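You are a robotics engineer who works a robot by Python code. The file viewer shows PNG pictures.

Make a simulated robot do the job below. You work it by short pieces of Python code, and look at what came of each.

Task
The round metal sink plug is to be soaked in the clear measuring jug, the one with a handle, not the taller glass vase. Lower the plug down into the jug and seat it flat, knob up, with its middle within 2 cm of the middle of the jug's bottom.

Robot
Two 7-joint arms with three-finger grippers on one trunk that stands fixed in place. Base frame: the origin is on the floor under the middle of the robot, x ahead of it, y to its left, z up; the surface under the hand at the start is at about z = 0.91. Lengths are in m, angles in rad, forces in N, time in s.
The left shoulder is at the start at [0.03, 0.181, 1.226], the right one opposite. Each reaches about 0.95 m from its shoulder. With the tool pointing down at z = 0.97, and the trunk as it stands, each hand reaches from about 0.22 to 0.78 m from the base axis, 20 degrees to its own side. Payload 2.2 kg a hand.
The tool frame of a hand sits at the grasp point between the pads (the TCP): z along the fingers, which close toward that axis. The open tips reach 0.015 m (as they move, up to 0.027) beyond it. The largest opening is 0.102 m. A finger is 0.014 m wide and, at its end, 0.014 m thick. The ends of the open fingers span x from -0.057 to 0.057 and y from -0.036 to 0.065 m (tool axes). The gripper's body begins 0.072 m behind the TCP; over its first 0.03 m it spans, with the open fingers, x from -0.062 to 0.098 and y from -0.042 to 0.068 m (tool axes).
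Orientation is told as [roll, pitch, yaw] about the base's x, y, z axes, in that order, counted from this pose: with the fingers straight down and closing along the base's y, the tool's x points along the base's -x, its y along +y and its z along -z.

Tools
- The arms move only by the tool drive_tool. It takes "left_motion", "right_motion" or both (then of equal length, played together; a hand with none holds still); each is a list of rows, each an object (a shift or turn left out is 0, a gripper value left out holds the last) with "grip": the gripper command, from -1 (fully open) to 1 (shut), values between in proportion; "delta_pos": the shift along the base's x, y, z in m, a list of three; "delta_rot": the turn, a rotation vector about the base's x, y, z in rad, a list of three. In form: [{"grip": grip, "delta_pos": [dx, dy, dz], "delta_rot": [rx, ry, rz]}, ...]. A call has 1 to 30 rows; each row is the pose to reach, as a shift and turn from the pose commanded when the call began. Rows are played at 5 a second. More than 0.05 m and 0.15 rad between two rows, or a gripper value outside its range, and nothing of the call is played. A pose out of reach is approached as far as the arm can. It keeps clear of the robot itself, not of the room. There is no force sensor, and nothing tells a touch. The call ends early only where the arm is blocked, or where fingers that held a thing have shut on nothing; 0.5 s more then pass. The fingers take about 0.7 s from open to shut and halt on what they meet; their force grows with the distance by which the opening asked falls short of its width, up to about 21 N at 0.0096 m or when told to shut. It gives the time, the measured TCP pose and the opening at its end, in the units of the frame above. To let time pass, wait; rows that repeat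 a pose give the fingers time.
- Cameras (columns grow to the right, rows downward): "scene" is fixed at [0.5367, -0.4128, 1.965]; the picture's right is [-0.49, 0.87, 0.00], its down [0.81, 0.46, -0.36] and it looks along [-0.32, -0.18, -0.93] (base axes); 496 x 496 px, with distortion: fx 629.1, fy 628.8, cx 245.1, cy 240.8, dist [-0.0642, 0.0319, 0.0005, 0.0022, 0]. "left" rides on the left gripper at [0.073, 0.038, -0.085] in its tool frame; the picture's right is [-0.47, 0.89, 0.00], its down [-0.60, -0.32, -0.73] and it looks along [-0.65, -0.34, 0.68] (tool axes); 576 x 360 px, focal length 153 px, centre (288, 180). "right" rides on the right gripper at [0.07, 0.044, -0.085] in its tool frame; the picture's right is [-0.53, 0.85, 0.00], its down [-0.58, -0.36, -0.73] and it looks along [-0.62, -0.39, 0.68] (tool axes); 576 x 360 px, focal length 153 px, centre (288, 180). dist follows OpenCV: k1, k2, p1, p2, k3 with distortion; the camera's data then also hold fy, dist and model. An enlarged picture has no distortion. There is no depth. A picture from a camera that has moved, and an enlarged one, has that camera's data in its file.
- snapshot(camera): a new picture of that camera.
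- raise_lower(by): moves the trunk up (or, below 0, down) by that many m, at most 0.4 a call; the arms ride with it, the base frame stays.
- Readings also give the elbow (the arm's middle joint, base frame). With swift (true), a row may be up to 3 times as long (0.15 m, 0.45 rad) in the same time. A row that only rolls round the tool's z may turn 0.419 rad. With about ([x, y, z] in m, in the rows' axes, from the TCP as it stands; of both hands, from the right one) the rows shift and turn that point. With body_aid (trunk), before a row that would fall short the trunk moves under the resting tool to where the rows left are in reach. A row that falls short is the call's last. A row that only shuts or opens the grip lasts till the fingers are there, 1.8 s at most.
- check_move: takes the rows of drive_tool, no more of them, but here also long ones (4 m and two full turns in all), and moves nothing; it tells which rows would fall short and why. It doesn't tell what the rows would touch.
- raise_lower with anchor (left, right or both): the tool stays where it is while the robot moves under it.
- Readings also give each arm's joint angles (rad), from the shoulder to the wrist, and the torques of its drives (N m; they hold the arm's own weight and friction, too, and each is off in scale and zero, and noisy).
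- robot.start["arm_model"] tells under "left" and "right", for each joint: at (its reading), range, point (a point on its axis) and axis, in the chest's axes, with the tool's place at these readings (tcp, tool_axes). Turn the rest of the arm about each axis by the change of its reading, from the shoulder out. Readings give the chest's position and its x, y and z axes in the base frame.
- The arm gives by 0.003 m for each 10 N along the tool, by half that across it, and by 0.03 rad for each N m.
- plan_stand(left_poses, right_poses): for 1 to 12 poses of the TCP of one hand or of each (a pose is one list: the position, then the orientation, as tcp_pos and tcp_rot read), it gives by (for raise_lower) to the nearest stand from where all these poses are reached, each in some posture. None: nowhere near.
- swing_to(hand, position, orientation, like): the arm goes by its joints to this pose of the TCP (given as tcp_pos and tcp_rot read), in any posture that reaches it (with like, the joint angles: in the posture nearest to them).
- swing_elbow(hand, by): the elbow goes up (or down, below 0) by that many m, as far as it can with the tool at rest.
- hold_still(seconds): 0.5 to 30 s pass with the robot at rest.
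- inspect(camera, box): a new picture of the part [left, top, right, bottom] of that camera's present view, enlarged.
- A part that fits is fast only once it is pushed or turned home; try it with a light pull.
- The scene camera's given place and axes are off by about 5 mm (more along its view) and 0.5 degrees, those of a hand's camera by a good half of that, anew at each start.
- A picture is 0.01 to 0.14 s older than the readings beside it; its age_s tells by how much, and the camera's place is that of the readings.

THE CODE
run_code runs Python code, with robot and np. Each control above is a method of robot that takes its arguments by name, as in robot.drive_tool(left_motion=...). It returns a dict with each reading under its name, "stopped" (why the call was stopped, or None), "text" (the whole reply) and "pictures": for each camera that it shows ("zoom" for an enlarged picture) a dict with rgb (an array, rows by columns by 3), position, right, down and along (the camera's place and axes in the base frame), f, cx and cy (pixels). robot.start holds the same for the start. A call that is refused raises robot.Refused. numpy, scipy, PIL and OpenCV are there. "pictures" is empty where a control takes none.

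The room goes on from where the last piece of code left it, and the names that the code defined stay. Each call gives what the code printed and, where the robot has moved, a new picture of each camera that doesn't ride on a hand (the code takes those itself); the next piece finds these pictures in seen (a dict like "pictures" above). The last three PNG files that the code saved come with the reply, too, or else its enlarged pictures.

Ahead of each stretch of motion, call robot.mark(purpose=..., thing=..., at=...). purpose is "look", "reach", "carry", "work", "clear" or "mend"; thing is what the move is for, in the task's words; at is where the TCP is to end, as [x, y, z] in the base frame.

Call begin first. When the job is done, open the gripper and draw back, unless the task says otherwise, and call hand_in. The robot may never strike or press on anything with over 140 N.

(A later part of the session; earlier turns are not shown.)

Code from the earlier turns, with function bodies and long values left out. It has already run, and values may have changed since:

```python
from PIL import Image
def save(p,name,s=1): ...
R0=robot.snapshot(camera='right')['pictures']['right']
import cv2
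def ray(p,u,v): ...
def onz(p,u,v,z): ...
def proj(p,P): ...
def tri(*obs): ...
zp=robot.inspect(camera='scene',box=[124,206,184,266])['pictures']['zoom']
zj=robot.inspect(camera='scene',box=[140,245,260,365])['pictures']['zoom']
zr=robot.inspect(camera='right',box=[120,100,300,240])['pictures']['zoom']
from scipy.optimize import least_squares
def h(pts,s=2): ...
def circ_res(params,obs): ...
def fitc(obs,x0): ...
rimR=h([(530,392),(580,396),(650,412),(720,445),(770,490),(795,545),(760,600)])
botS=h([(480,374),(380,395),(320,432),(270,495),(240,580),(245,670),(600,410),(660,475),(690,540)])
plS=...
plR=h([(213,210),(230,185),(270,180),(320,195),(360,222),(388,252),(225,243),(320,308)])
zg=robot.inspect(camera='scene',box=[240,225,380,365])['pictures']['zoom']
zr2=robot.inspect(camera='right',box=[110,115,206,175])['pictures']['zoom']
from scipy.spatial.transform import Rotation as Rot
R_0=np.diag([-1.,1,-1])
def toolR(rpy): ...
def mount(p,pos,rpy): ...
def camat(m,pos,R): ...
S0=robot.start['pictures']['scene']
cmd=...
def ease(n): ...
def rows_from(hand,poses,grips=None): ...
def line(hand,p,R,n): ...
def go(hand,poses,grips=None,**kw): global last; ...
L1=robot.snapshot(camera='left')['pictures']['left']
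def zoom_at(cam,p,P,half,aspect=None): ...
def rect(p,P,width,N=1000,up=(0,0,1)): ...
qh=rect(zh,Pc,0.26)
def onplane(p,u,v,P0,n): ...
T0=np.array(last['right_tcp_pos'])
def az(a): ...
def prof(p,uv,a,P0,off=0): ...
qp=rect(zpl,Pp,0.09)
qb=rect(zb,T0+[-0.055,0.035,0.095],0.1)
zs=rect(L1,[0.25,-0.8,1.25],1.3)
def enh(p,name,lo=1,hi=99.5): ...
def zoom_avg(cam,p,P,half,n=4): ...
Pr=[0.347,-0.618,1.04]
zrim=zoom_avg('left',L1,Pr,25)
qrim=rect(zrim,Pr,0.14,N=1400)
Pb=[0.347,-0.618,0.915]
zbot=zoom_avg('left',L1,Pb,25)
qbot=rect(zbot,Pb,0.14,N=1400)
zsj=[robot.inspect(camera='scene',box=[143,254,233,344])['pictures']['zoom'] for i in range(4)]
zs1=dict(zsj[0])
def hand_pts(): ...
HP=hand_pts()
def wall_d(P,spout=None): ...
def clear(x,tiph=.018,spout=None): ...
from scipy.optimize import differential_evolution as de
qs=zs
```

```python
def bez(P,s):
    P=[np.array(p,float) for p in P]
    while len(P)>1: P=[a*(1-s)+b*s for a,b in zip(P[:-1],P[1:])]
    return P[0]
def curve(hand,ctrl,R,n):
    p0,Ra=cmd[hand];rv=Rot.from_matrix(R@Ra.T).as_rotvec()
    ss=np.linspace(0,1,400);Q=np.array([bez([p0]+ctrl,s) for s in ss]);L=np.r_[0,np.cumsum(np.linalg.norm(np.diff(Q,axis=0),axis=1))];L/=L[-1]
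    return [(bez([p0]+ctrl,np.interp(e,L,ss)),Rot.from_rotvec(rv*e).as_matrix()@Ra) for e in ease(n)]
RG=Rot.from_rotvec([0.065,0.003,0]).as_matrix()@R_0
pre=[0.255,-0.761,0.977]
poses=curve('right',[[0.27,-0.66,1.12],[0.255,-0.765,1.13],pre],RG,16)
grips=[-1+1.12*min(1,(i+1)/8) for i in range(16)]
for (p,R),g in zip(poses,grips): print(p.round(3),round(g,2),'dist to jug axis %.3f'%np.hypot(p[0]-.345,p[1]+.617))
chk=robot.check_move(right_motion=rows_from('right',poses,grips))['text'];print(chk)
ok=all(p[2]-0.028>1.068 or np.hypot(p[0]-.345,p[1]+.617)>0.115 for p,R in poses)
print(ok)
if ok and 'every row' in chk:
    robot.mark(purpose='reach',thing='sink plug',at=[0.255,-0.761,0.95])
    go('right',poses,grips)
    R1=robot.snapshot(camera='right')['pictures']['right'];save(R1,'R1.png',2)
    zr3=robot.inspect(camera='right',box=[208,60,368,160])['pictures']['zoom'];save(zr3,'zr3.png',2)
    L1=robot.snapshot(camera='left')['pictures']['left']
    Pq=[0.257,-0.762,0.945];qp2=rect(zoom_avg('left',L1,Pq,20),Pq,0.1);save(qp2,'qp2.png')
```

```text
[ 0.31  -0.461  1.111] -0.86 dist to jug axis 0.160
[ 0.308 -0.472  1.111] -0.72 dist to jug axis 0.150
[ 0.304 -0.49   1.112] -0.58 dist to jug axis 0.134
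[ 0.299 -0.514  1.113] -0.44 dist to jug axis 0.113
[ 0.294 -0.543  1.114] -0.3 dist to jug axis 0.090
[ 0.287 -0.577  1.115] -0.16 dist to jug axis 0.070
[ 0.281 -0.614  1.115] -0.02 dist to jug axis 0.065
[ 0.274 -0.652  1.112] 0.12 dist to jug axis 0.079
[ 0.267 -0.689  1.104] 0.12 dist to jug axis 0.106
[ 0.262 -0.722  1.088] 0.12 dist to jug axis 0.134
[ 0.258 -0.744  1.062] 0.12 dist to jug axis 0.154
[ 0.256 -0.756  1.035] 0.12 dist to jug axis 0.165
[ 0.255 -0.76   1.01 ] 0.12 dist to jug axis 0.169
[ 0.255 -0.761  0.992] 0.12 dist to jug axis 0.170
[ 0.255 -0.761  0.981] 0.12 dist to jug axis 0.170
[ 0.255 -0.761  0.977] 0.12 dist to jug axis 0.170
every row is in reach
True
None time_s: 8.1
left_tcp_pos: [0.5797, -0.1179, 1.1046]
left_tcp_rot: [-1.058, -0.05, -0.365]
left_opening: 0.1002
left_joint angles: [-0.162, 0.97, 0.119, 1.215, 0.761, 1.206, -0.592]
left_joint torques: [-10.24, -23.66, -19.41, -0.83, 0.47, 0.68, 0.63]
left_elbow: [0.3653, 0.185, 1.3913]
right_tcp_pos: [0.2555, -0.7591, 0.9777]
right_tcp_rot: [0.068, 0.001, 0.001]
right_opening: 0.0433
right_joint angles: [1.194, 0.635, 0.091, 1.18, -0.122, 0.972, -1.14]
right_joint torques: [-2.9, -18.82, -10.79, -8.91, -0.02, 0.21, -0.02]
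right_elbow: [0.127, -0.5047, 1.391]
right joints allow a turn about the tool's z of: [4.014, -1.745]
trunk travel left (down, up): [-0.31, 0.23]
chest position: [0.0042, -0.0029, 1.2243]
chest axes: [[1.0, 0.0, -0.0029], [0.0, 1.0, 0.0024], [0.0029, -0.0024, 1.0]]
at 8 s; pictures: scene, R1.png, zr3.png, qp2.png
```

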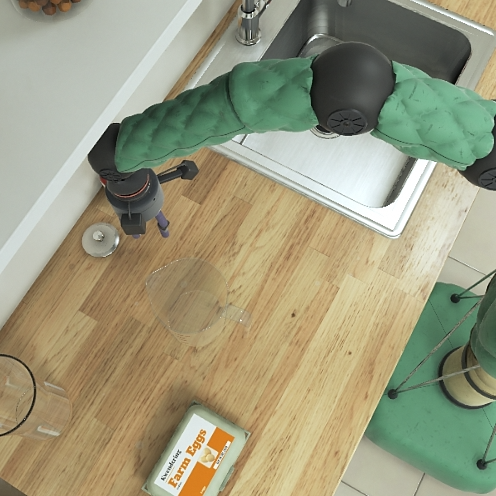

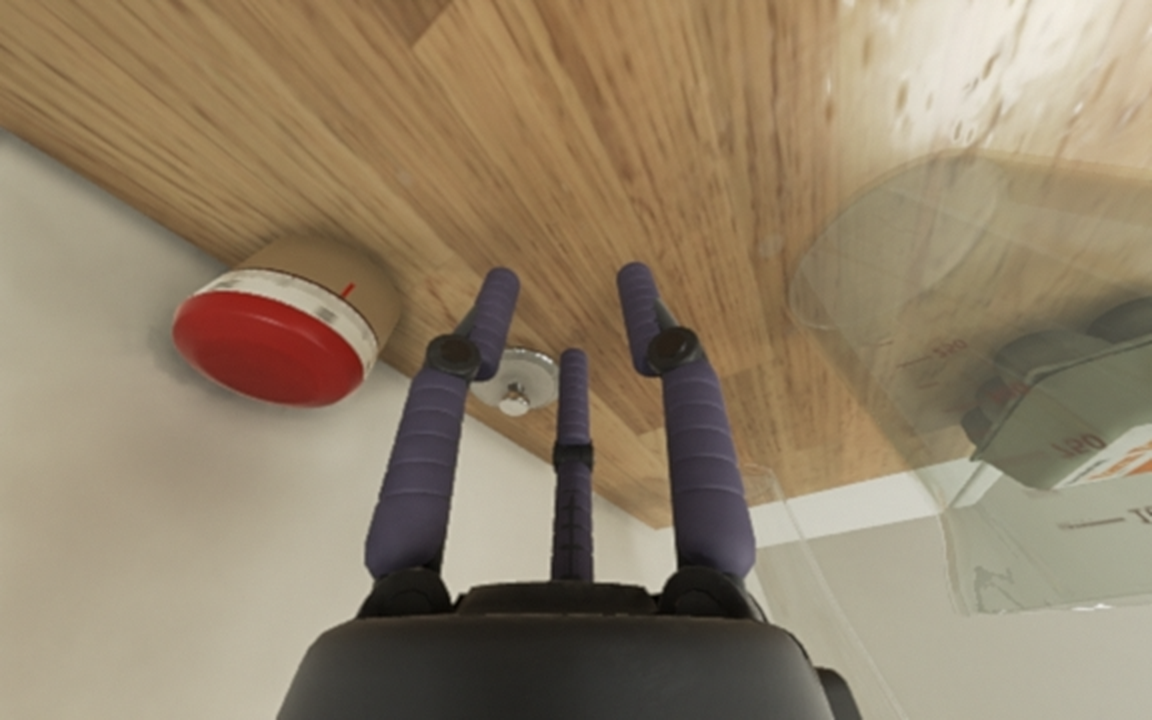

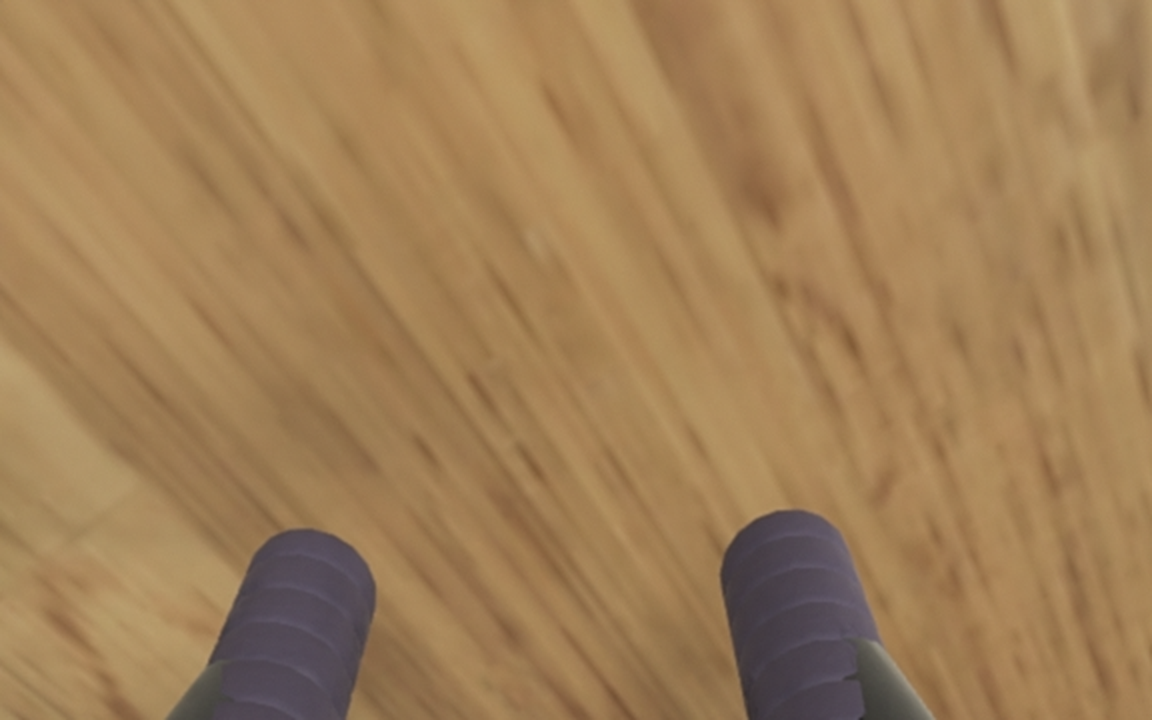

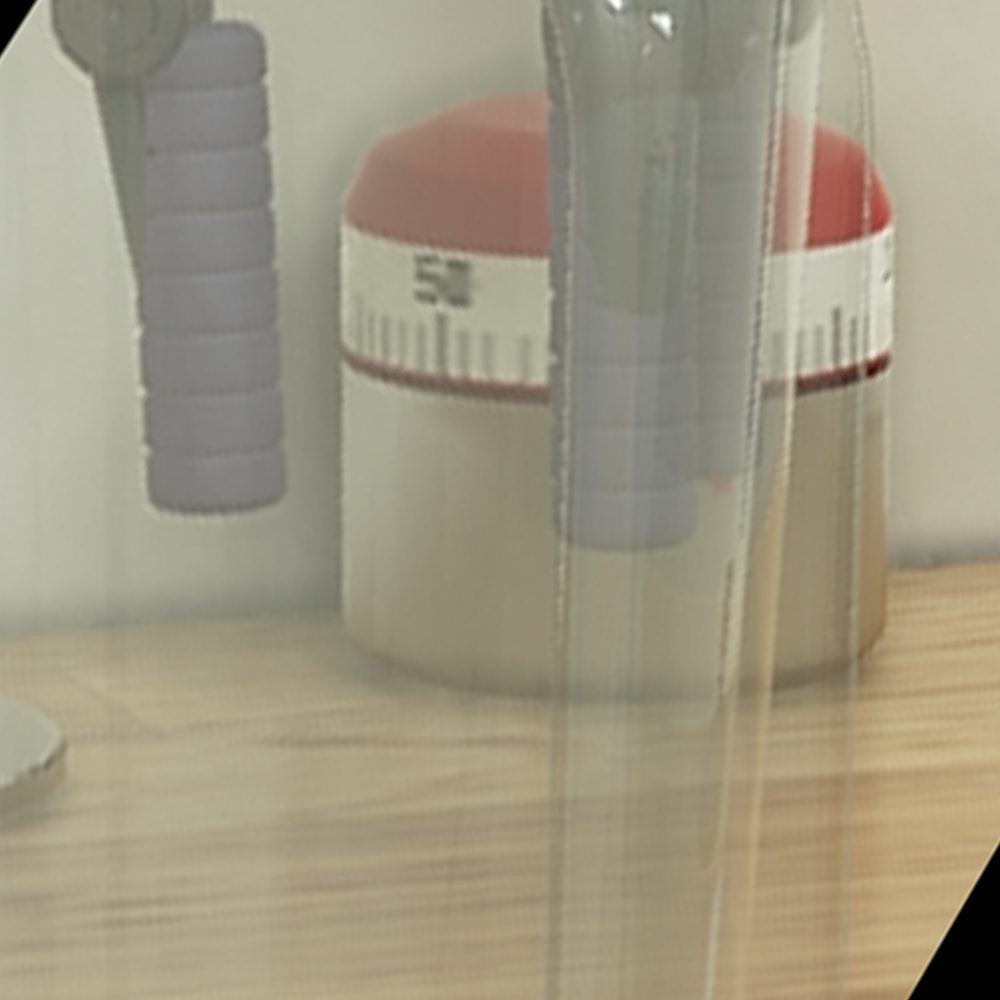

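```python
S1=seen['scene']
Pn=onz(S1,100,240,0.912);print(Pn)
zp2=zoom_avg('scene',S1,Pn,40,2);save(zp2,'zp2.png',2)
zr4=zoom_avg('right',R1,Pn,35,2);save(zr4,'zr4.png',2)
Pq=(Pn+[0.257,-0.762,0.97])/2;qp3=rect(zoom_avg('left',L1,Pq,30),Pq,0.16,N=1280);save(qp3,'qp3.png')
zs2=robot.inspect(camera='scene',box=[143,254,233,344])['pictures']['zoom']
g=lambda p:cv2.cvtColor(np.asarray(p['rgb']).astype('uint8'),cv2.COLOR_RGB2GRAY).astype('float32')
print('jug print shift',cv2.phaseCorrelate(g(zs1)[410:496,150:290],g(zs2)[410:496,150:290]))
```

```text
[ 0.30590364 -0.84402913  0.912     ]
jug print shift ((0.01939496815595021, 0.010013555550528963), 0.9941027568446266)
at 8 s; pictures: zp2.png, zr4.png, qp3.png
```

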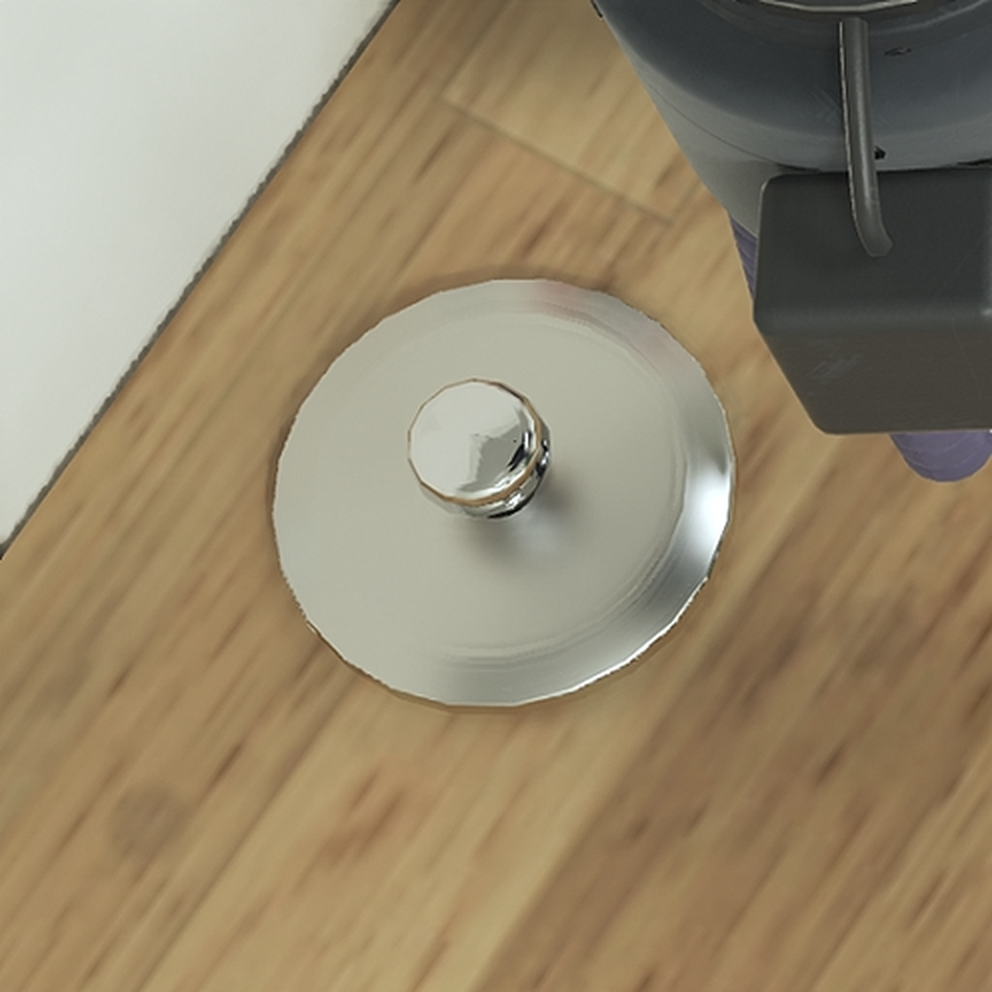

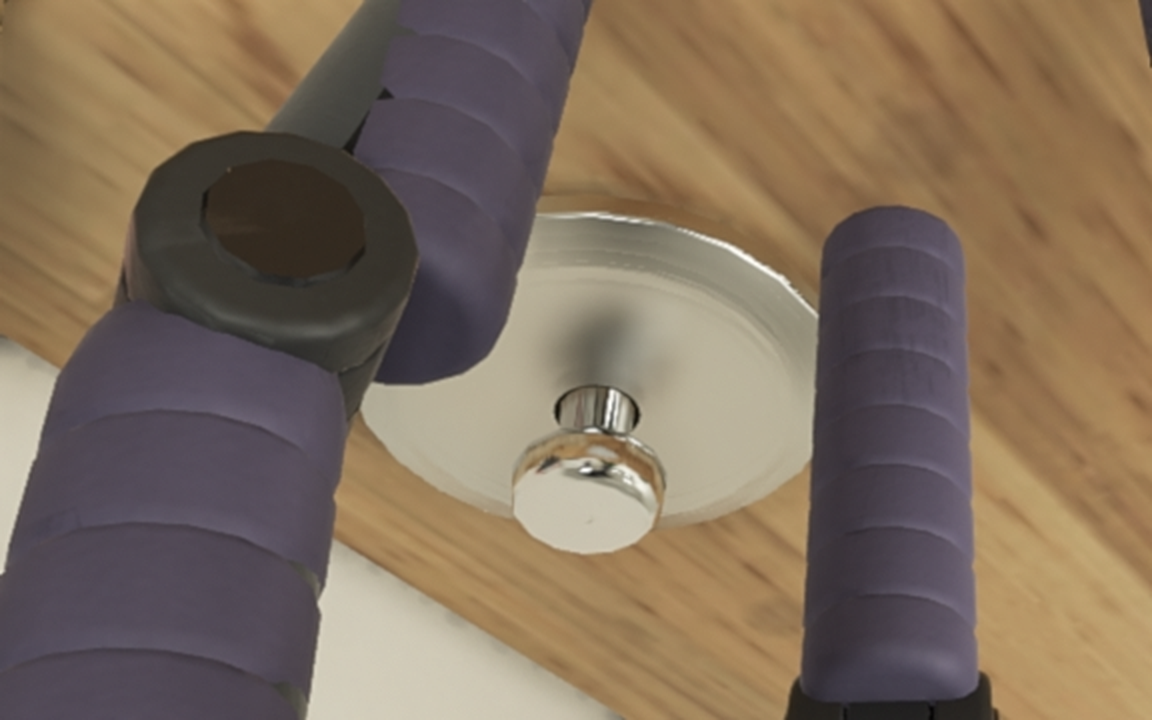

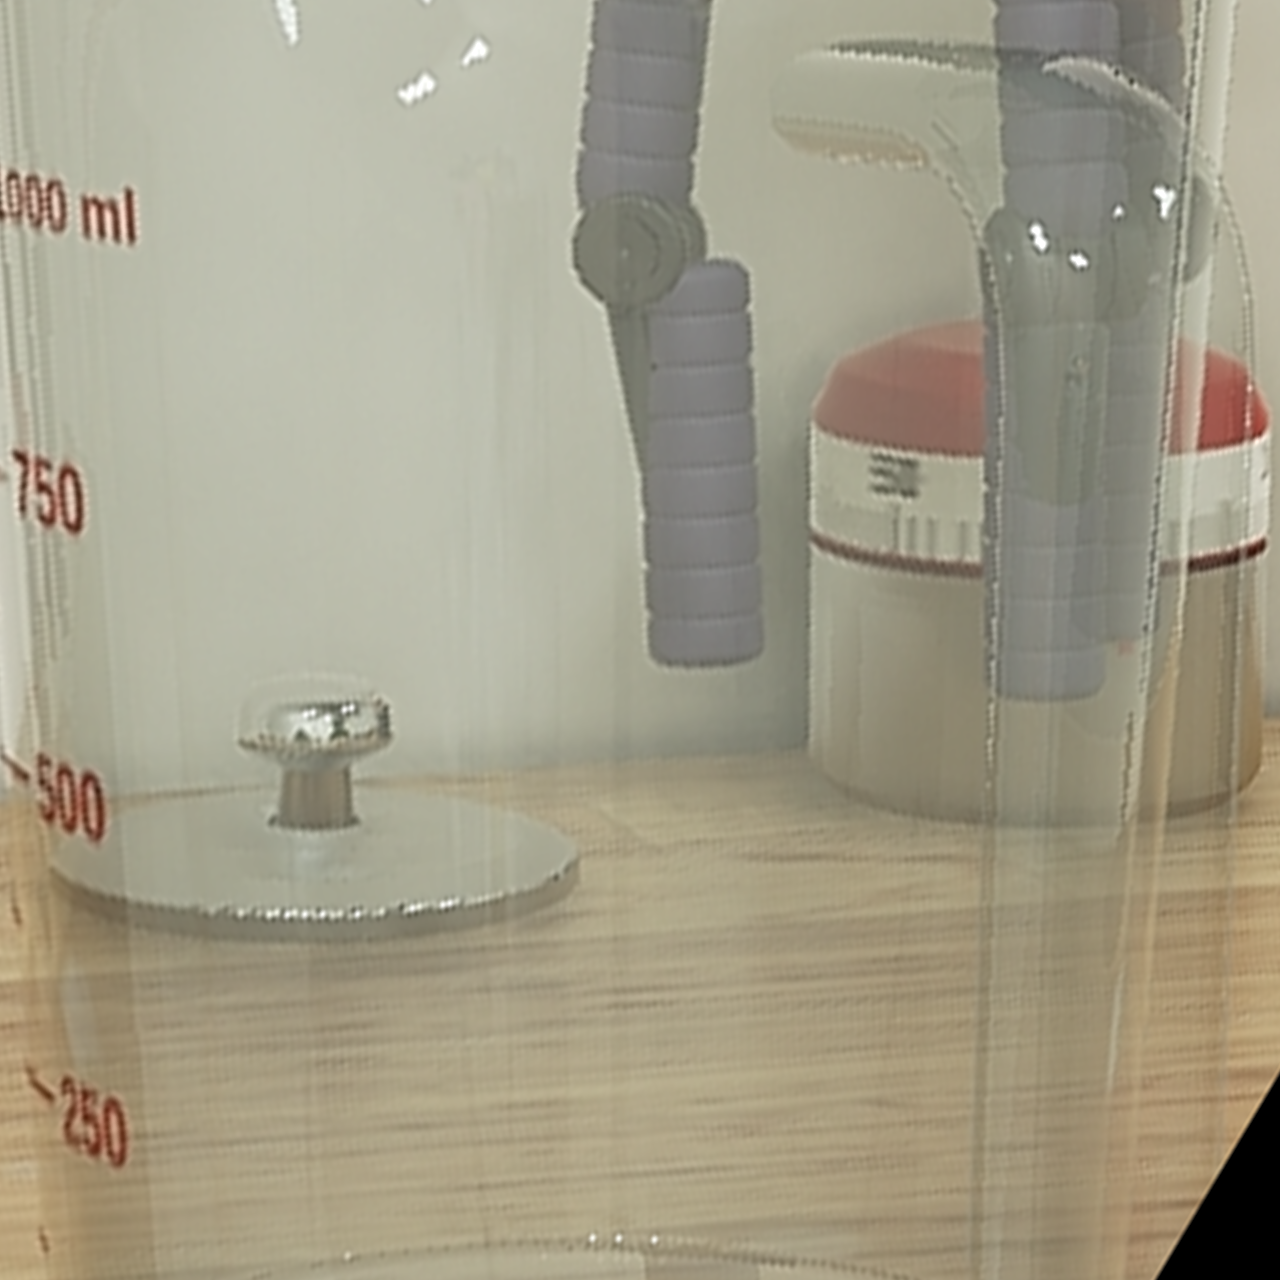

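```python
T1=np.array(last['right_tcp_pos']);RT1=toolR(last['right_tcp_rot']);T0s=np.array(robot.start['right_tcp_pos']);RT0=toolR(robot.start['right_tcp_rot'])
def pert(p,e):
    A=np.array([p['right'],p['down'],p['along']]).T
    return A
def adj(p,e,base=None):
    "e: shift and turn in the axes of the physical camera (base)"
    b=base or p
    A=np.array([b['right'],b['down'],b['along']]).T
    Q=Rot.from_rotvec(A@e[3:]).as_matrix();q=dict(p)
    q['position']=p['position']+A@e[:3]
    for k in('right','down','along'): q[k]=Q@p[k]
    return q
def fpos(a,op,hh,dr=0): return (op/2+.007+dr)*az(a)+np.array([0,0,hh])
def W(T,R,x): return T+R@R_0.T@x
edges=[(zr3,T1,RT1,.0433,210,[(252,555),(212,655),(375,600),(355,700)]),(zr3,T1,RT1,.0433,90,[(722,580),(738,700),(847,550),(878,638)]),
(zr4,T1,RT1,.0433,-30,[(821,270),(803,660),(963,270),(976,660)]),(zr4,T1,RT1,.0433,210,[(402,20),(360,130),(585,10),(515,280)]),
(zr,T0s,RT0,.0995,210,[(505,155),(430,238),(612,215),(478,425)]),(zr,T0s,RT0,.0995,-30,[(945,550),(941,715),(1010,550),(1014,715)]),(R0,T0s,RT0,.0995,90,[(700,270),(750,360),(742,250),(775,282)])]
plS2=h([(520,279),(610,294),(700,362),(735,460),(722,560),(665,637),(570,695),(470,705),(350,667),(292,590),(272,500),(305,400),(390,315)])
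plR2=h([(560,212),(660,221),(740,249),(810,305),(810,463),(750,503),(680,526),(490,514),(420,478),(365,418)])
rimS1=h([(800,52),(1030,100),(1200,198),(1340,370),(1417,640),(1400,830),(1310,1030),(1140,1195),(950,1285),(740,1313),(520,1275),(300,1140),(190,1000)],3)
def circ(p,pts,c,r): return [np.hypot(*(onz(p,*q,c[2])-c)[:2])-r for q in pts]
def ptres(p,uv,X):
    o,d=ray(p,*uv);v=X-o;v=v-d*(v@d);r=np.cross(d,[0.01,0,1]);r/=np.linalg.norm(r);return [v@r,v@np.cross(d,r)]
def BA(x,verbose=False):
    eS,eR,eL=x[:6],x[6:12],x[12:18];p0=x[18:20];p1=x[20:22];zd,zk,rp=x[22:25];jc=x[25:27];zrm,zbt,rr,rb=x[27:31];d0,d1,rf,dtip=x[31:35]
    out={}
    out['prior']=np.r_[eS[:3]/.005,eS[3:]/.007,eR[:3]/.002,eR[3:]/.005,eL[:3]/.003,eL[3:]/.006,d0/.0007,d1/.0007,(rf-.007)/.0002,dtip/.001]
    e=[]
    for p,T,R,op,a,pts in edges:
        q=adj(p,eR);c=W(T,R,fpos(a,op,0,d0 if op>.09 else d1))
        for uv in h(pts):
            o,d=ray(q,*uv);n=np.cross(d,R[:,2]);n/=np.linalg.norm(n);e.append((abs((c-o)@n)-rf)/.0003)
    out['edges']=np.array(e)
    S=lambda p:adj(p,eS);Rr=lambda p:adj(p,eR);Lf=lambda p:adj(p,eL,L1)
    D0=np.r_[p0,zd];D1=np.r_[p1,zd];K0=np.r_[p0,zk];K1=np.r_[p1,zk]
    out['plugS']=np.r_[circ(S(zp),plS,D0,rp),circ(S(zp2),plS2,D1,rp),ptres(S(zp),h([474,426]),K0),ptres(S(zp2),h([472,436]),K1)]/.0007
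    out['plugR']=np.r_[circ(Rr(zr),plR,D0,rp),ptres(Rr(zr2),h([506,478]),K0)]/.002
    out['plugR1']=np.r_[circ(Rr(zr4),plR2,D1,rp),ptres(Rr(zr4),h([587,512]),K1)]/.0007
    out['plugL']=np.r_[ptres(Lf(qp),(450,712),D0),ptres(Lf(qp),(452,468),K0),ptres(Lf(qp3),(315,860),D1),ptres(Lf(qp3),(315,695),K1)]/.0007
    Rm=np.r_[jc,zrm];Bt=np.r_[jc,zbt]
    out['jugS']=np.r_[circ(S(zs1),rimS1,Rm-[0,0,.001],rr),circ(S(zj),botS,Bt,rb)]/.0007
    out['jugR']=np.r_[circ(Rr(zr),rimR,Rm,rr-.001)]/.003
    out['jugL']=np.r_[ptres(Lf(qrim),(696,595),Rm),ptres(Lf(qbot),(690,782),Bt)]/.0007
    out['handL']=np.r_[ptres(Lf(qh),(201,880),W(T0,RT0,fpos(-30,.0995,-.015+dtip,d0))),ptres(Lf(qh),(561,884),W(T0,RT0,fpos(90,.0995,-.015+dtip,d0))),
        ptres(Lf(qp3),(707,657),W(T1,RT1,fpos(-30,.0433,-.0267+dtip,d1))),ptres(Lf(qp3),(1047,689),W(T1,RT1,fpos(90,.0433,-.0267+dtip,d1)))]/.0007
    out['handS']=np.r_[ptres(S(zg),h([142,788]),W(T0,RT0,fpos(-30,.0995,-.014,d0))),ptres(S(zg),h([644,782]),W(T0,RT0,fpos(90,.0995,-.014,d0))),ptres(S(zp2),h([946,432]),W(T1,RT1,fpos(-30,.0433,-.0257,d1)))]/.001
    if verbose:
        for k,v in out.items(): print(k,np.round(v,1))
    return np.concatenate(list(out.values()))
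x0=np.r_[np.zeros(18),.254,-.761,.306,-.844,.91,.932,.034,.345,-.617,1.052,.908,.06,.0485,0,0,.007,0]
sol=least_squares(BA,x0,x_scale=.001);X=sol.x;BA(X,True)
sd=np.sqrt(np.diag(np.linalg.inv(sol.jac.T@sol.jac)))
np.set_printoptions(suppress=True,linewidth=160)
print(X[:18].round(4));print(X[18:].round(4));print(sd[18:].round(4))
eS,eR,eL=X[:6],X[6:12],X[12:18]
print('wall',onz(adj(zp2,eS),*h([398,0]),X[22]-.004),onz(adj(zp2,eS),*h([0,552]),X[22]-.004),onz(adj(zr4,eR),*h([340,540]),X[22]-.004),onz(adj(zr4,eR),*h([620,715]),X[22]-.004))
```

```text
prior [ 0.9  0.  -1.  -0.8 -0.4 -0.1  2.1 -0.7  2.6  0.4 -1.3  1.1  0.5 -0.2
  1.9  0.4 -1.1 -1.4  1.5  1.  -2.2  0.3]
edges [ 2.2  3.  -0.6  0.1  1.2  2.3 -0.6  0.4  2.5  2.  -1.3 -1.3 -4.  -3.4
 -2.  -3.7 -2.2 -0.6  3.4  0.  -0.8 -1.8  1.7  1.  -0.9 -2.6 -1.   3.7]
plugS [-0.1  0.2 -0.2 -0.5 -0.7 -0.   0.2 -0.2 -0.4  0.2 -0.  -0.1  0.7 -0.1
 -0.5 -0.3  0.1  0.3  0.2  1.1  0.5  0.4 -0.6  0.2 -0.6  0.  -0.3 -0.1
  0.   0.7 -0.3  0. ]
plugR [ 0.1  0.8  1.3  1.3  0.5  0.1 -0.7 -1.4 -0.7 -0.8]
plugR1 [-0.4 -0.5 -0.4 -0.6  0.4 -0.1  0.1  0.9  0.5 -0.1 -0.1 -0.3]
plugL [ 0.3 -0.7  0.2  0.2  0.  -0.1 -0.1 -0. ]
jugS [ 0.4 -0.1  0.  -0.6 -0.7  0.   0.6  0.3  0.  -0.3 -0.1  0.1  0.2  0.4
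 -0.1 -0.1 -0.7 -0.3  0.6  0.7 -0.5 -0.2]
jugR [ 0.   0.2  0.5  0.5 -0.  -0.2 -0.4]
jugL [-0.   0.5 -0.2 -0. ]
handL [-0.   0.  -1.   0.4  0.7 -0.  -0.2 -0.2]
handS [-0.3 -0.3 -0.  -0.   0.9  1.5]
[ 0.0046  0.0002 -0.0051 -0.0058 -0.0028 -0.0005  0.0042 -0.0014  0.0051  0.0022 -0.0067  0.0053  0.0016 -0.0007  0.0058  0.0026 -0.0064 -0.0084]
[ 0.2578 -0.7569  0.3111 -0.8391  0.9131  0.9347  0.034   0.3486 -0.6135  1.0542  0.9129  0.06    0.048   0.001   0.0007  0.0066  0.0003]
[0.0004 0.0006 0.0005 0.0005 0.001  0.001  0.0001 0.0004 0.0005 0.001  0.0012 0.0003 0.0003 0.0003 0.0002 0.0001 0.0008]
wall [ 0.2520423  -0.89966958  0.90912632] [ 0.35482857 -0.89990263  0.90912632] [ 0.31802401 -0.89888306  0.90912632] [ 0.38669025 -0.89965828  0.90912632]
at 8 s; pictures: none, as the robot has not moved
```

```python
G=[0.3108,-0.840,0.9535]
poses=curve('right',[[0.295,-0.818,0.985],[0.311,-0.840,0.992],G],R_0,11)
for p,R in poses: print(p.round(4))
print(robot.check_move(right_motion=rows_from('right',poses))['text'])
up=poses+[(np.array([0.311,-0.835,0.99]),R_0),(np.array([0.315,-0.80,1.06]),R_0),(np.array([0.325,-0.73,1.12]),R_0),(np.array([0.34,-0.615,1.12]),R_0)]
print(robot.check_move(right_motion=rows_from('right',up))['text'])
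print(robot.plan_stand(right_poses=[G+[0,0,0]])['text'])
```

```text
[ 0.2563 -0.7629  0.9773]
[ 0.2603 -0.7685  0.9781]
[ 0.2665 -0.7773  0.9794]
[ 0.2744 -0.7886  0.981 ]
[ 0.2835 -0.8015  0.9826]
[ 0.2931 -0.815   0.9833]
[ 0.3022 -0.8278  0.9811]
[ 0.3085 -0.8366  0.9729]
[ 0.3105 -0.8395  0.9627]
[ 0.3108 -0.84    0.9559]
[ 0.3108 -0.84    0.9535]
every row is in reach
every row is in reach
by: None
at 8 s; pictures: scene
```

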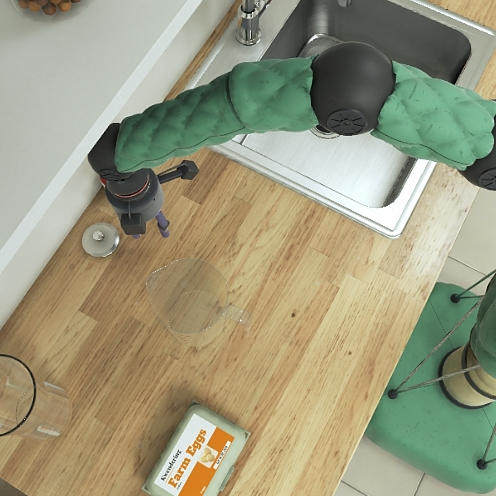

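```python
robot.mark(purpose='reach',thing='sink plug',at=G)
go('right',poses)
def looks(Pq,half=20,w=0.1,tag='a'):
    global R1,L1
    R1=robot.snapshot(camera='right')['pictures']['right']
    zr_=robot.inspect(camera='right',box=[224,110,352,190])['pictures']['zoom'];save(zr_,'zr_%s.png'%tag,2)
    L1=robot.snapshot(camera='left')['pictures']['left']
    q=rect(zoom_avg('left',L1,Pq,half),Pq,w);save(q,'q_%s.png'%tag)
    return zr_,q
zr5,q5=looks([0.311,-0.839,0.935],15,0.09)
```

```text
None time_s: 10.6
left_tcp_pos: [0.5798, -0.1179, 1.1046]
left_tcp_rot: [-1.058, -0.05, -0.365]
left_opening: 0.1002
left_joint angles: [-0.162, 0.969, 0.12, 1.216, 0.761, 1.206, -0.593]
left_joint torques: [-10.17, -23.15, -19.09, -0.96, 0.48, 0.81, 0.58]
left_elbow: [0.3656, 0.1855, 1.3915]
right_tcp_pos: [0.3111, -0.839, 0.9562]
right_tcp_rot: [0.002, 0.003, 0.001]
right_opening: 0.0429
right_joint angles: [1.154, 1.052, -0.077, 0.637, -0.15, 1.21, -1.124]
right_joint torques: [-3.99, -20.91, -12.22, -10.68, -0.09, 0.1, -0.03]
right_elbow: [0.168, -0.5303, 1.2754]
right joints allow a turn about the tool's z of: [4.014, -1.745]
trunk travel left (down, up): [-0.31, 0.23]
chest position: [0.0045, -0.0033, 1.2243]
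chest axes: [[1.0, 0.0, -0.0032], [0.0, 1.0, 0.0027], [0.0032, -0.0027, 1.0]]
at 11 s; pictures: scene, zr_a.png, q_a.png
```

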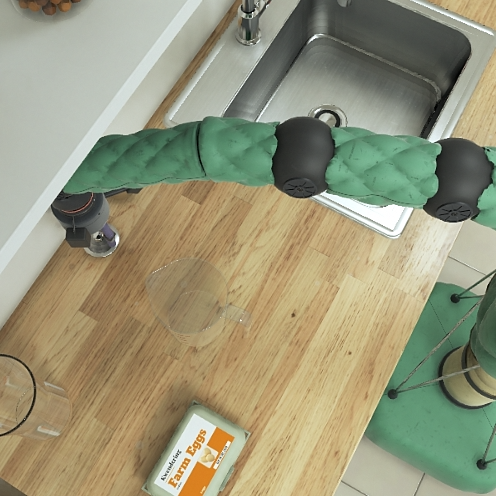

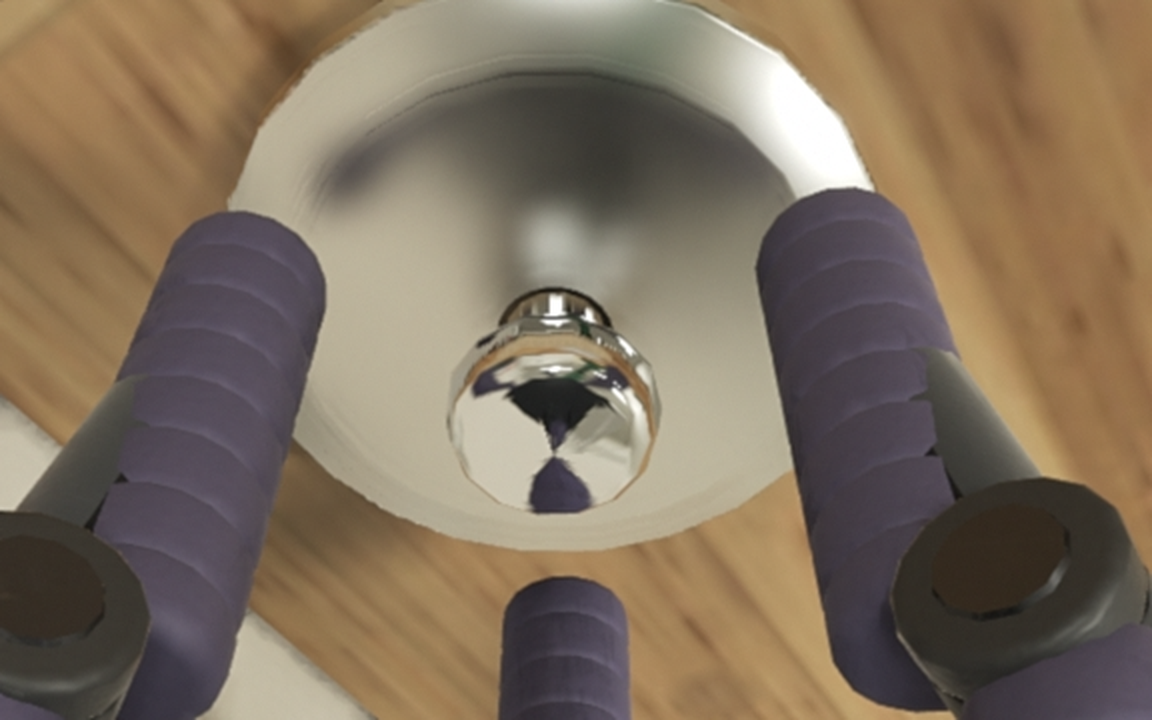

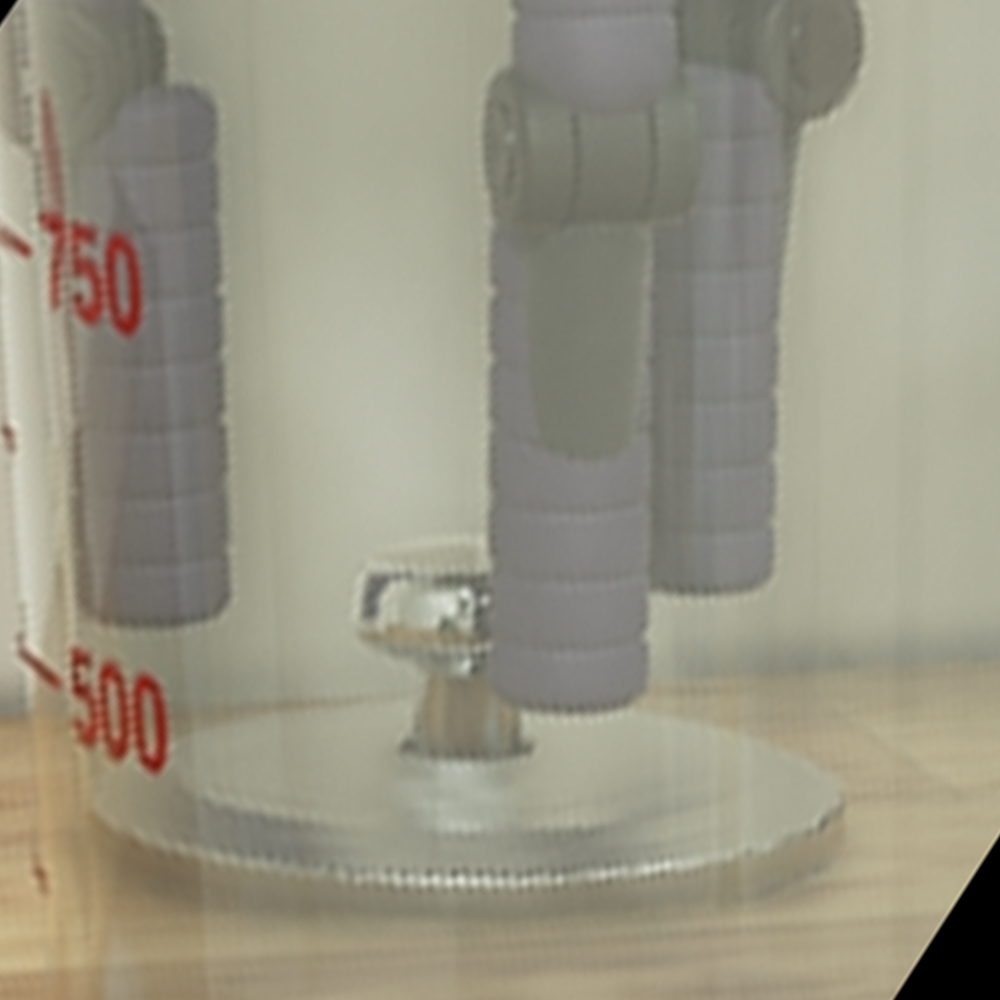

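```python
G2=np.array([0.3110,-0.8402,0.9512])
robot.mark(purpose='reach',thing='sink plug',at=G2.tolist())
go('right',[(G2,R_0),(G2,R_0)],[0.3,1.0])
zr6,q6=looks([0.311,-0.839,0.935],15,0.09)
```

```text
None time_s: 12.3
left_tcp_pos: [0.5798, -0.118, 1.1046]
left_tcp_rot: [-1.058, -0.05, -0.365]
left_opening: 0.1002
left_joint angles: [-0.162, 0.969, 0.12, 1.216, 0.761, 1.206, -0.593]
left_joint torques: [-11.08, -23.76, -18.12, -0.34, 0.46, 0.82, 0.47]
left_elbow: [0.3656, 0.1855, 1.3915]
right_tcp_pos: [0.3104, -0.8382, 0.9531]
right_tcp_rot: [0.002, 0.005, 0.001]
right_opening: 0.0172
right_joint angles: [1.154, 1.065, -0.08, 0.627, -0.15, 1.213, -1.124]
right_joint torques: [-4.12, -21.45, -11.78, -10.15, -0.14, -0.09, -0.01]
right_elbow: [0.1668, -0.5322, 1.2735]
right joints allow a turn about the tool's z of: [4.014, -1.745]
trunk travel left (down, up): [-0.31, 0.23]
chest position: [0.0045, -0.0033, 1.2243]
chest axes: [[1.0, 0.0, -0.0032], [0.0, 1.0, 0.0027], [0.0032, -0.0027, 1.0]]
at 12 s; pictures: scene, zr_a.png, q_a.png
```

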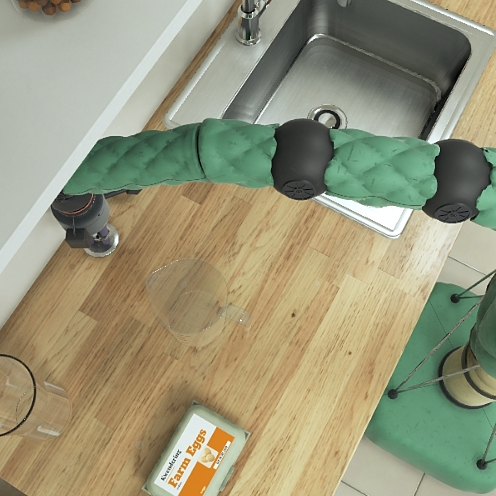

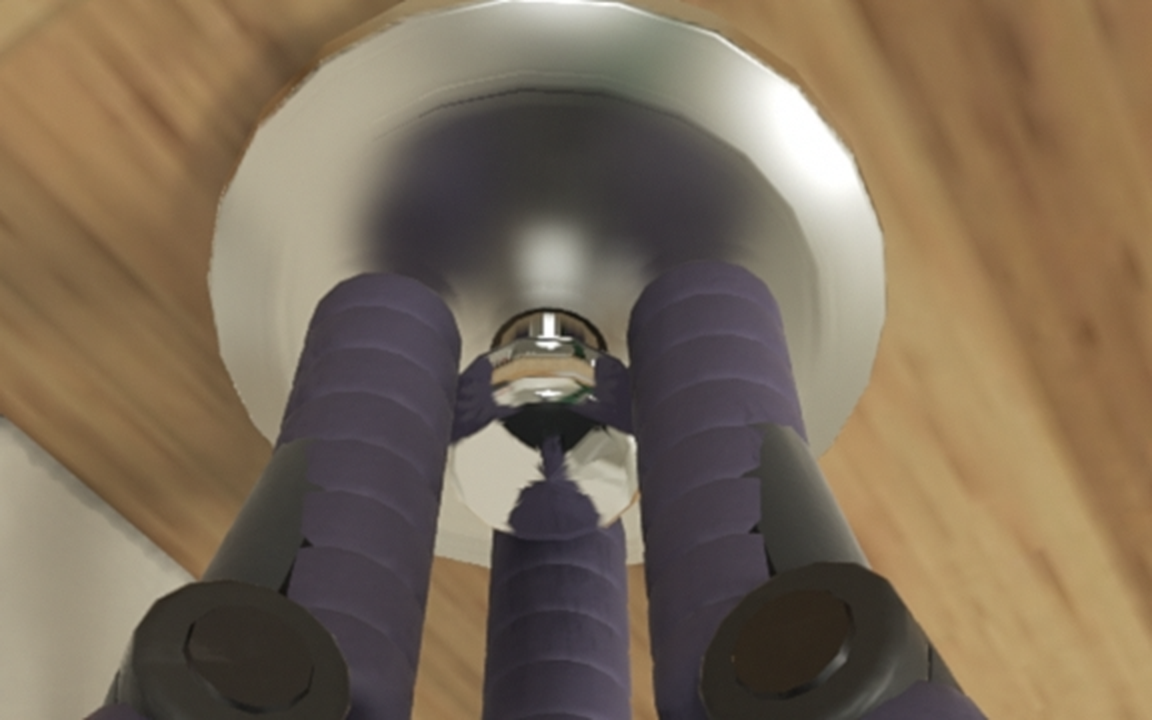

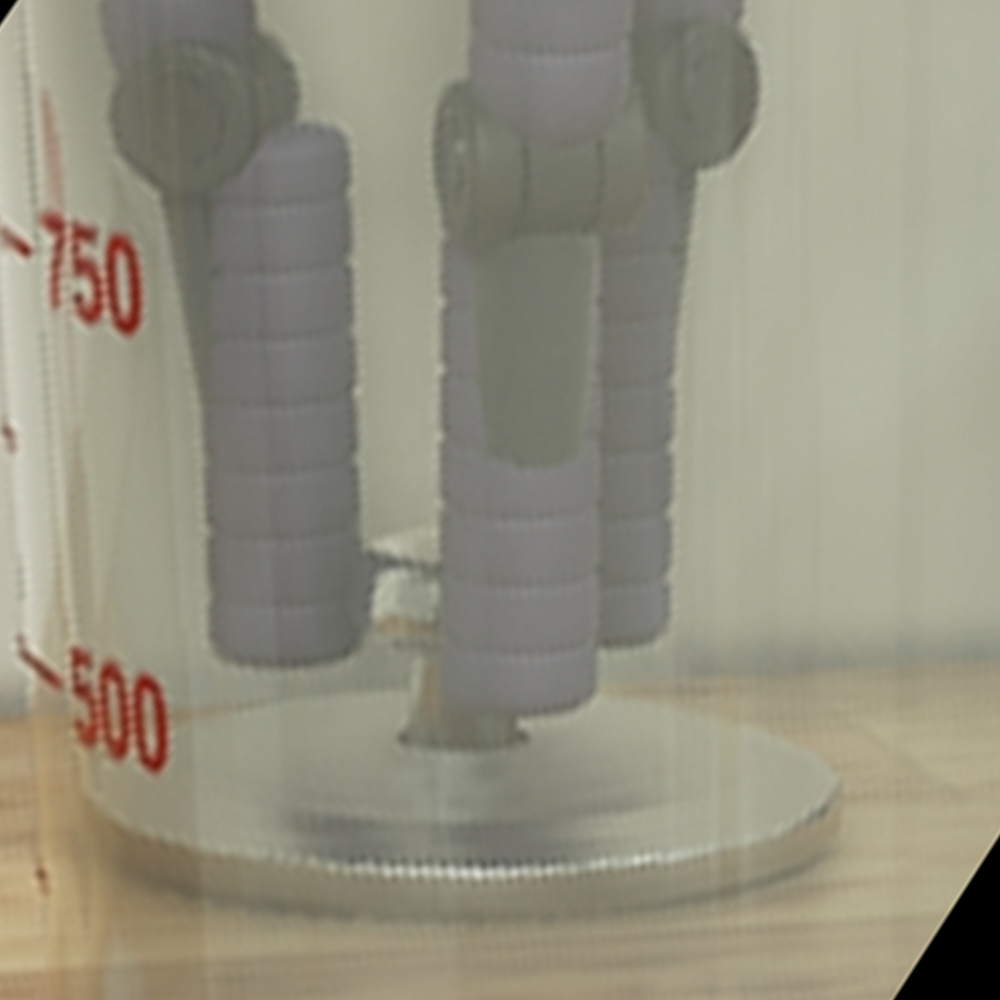

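```python
T2=np.array(last['right_tcp_pos']);RT2=toolR(last['right_tcp_rot'])
Lf=lambda p:adj(p,eL,L1)
Pq=T2+[-0.01,0,0.1];q7=rect(zoom_avg('left',L1,Pq,28),Pq,0.18,N=1440);save(q7,'q7.png')
def draw(p,sets,name,s=1,adjf=None):
    im=np.asarray(p['rgb']).astype('uint8').copy()
    if s!=1: im=cv2.resize(im,None,fx=s,fy=s,interpolation=cv2.INTER_CUBIC)
    for P,c in sets:
        for u,v in (proj(adjf(p),P)+.5)*s-.5:
            if abs(u)<5000 and abs(v)<5000: cv2.circle(im,(int(round(u)),int(round(v))),1,c,-1)
    Image.fromarray(im).save(name)
tt=np.radians(np.arange(0,360,4))
def ring(c,r,R=np.eye(3)): return np.array(c)+np.c_[r*np.cos(tt),r*np.sin(tt),0*tt]@R.T
# bracket underside from the first side view, with the corrected camera
for uv in [(290,446),(460,487),(630,528)]: print('bracket far edge',prof(Lf(qb),uv,148,T0,0.006),'mid',prof(Lf(qb),uv,148,T0,0))
for uv in [(290,432),(640,510)]: print('bracket near edge',prof(Lf(qb),uv,148,T0,-0.006))
print('body',prof(Lf(qh),(275,495),148,T0),prof(Lf(qh),(606,500),148,T0))
print('box side',[prof(Lf(qh),uv,30,T0,0.016) for uv in [(355,293),(355,445)]],prof(Lf(qh),(245,452),30,T0,-0.016))
print('box from above',[np.round([(Y:=onz(adj(zg,eS),*h(q),T0[2]+.116)-T0)@az(30),Y@az(120)],4) for q in [(357,690),(543,690),(545,810),(360,812)]])
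ap=np.degrees(np.arctan2(*(L1['position']-T2)[1::-1]))
print('plug edge top/bottom',[ (onplane(Lf(q6),*uv,T2+.034*az(ap),az(ap))-T2).round(4) for uv in [(463,868),(463,908)]])
JC=np.r_[X[25:27],0]
draw(qbot,[(ring(JC+[0,0,X[28]],.048),(255,0,0)),(ring(JC+[0,0,.909],.0505),(0,0,255))],'d1.png',adjf=Lf)
draw(qrim,[(ring(JC+[0,0,X[27]],.059),(255,0,0))],'d2.png',adjf=Lf)
```

```text
bracket far edge [0.0422 0.1039] mid [0.0421 0.1026]
bracket far edge [0.0594 0.0999] mid [0.0591 0.0987]
bracket far edge [0.0765 0.0959] mid [0.0761 0.0947]
bracket near edge [0.042  0.1027]
bracket near edge [0.0766 0.0954]
body [-0.0418  0.0817] [0.0424 0.0801]
box side [array([0.062 , 0.1174]), array([0.0611, 0.0825])] [0.0596 0.0841]
box from above [array([ 0.041 , -0.0159]), array([0.0413, 0.0159]), array([0.062 , 0.0152]), array([ 0.0621, -0.0161])]
plug edge top/bottom [array([ 0.0108,  0.0323, -0.038 ]), array([ 0.0108,  0.0323, -0.0415])]
at 12 s; pictures: q7.png, d1.png, d2.png
```

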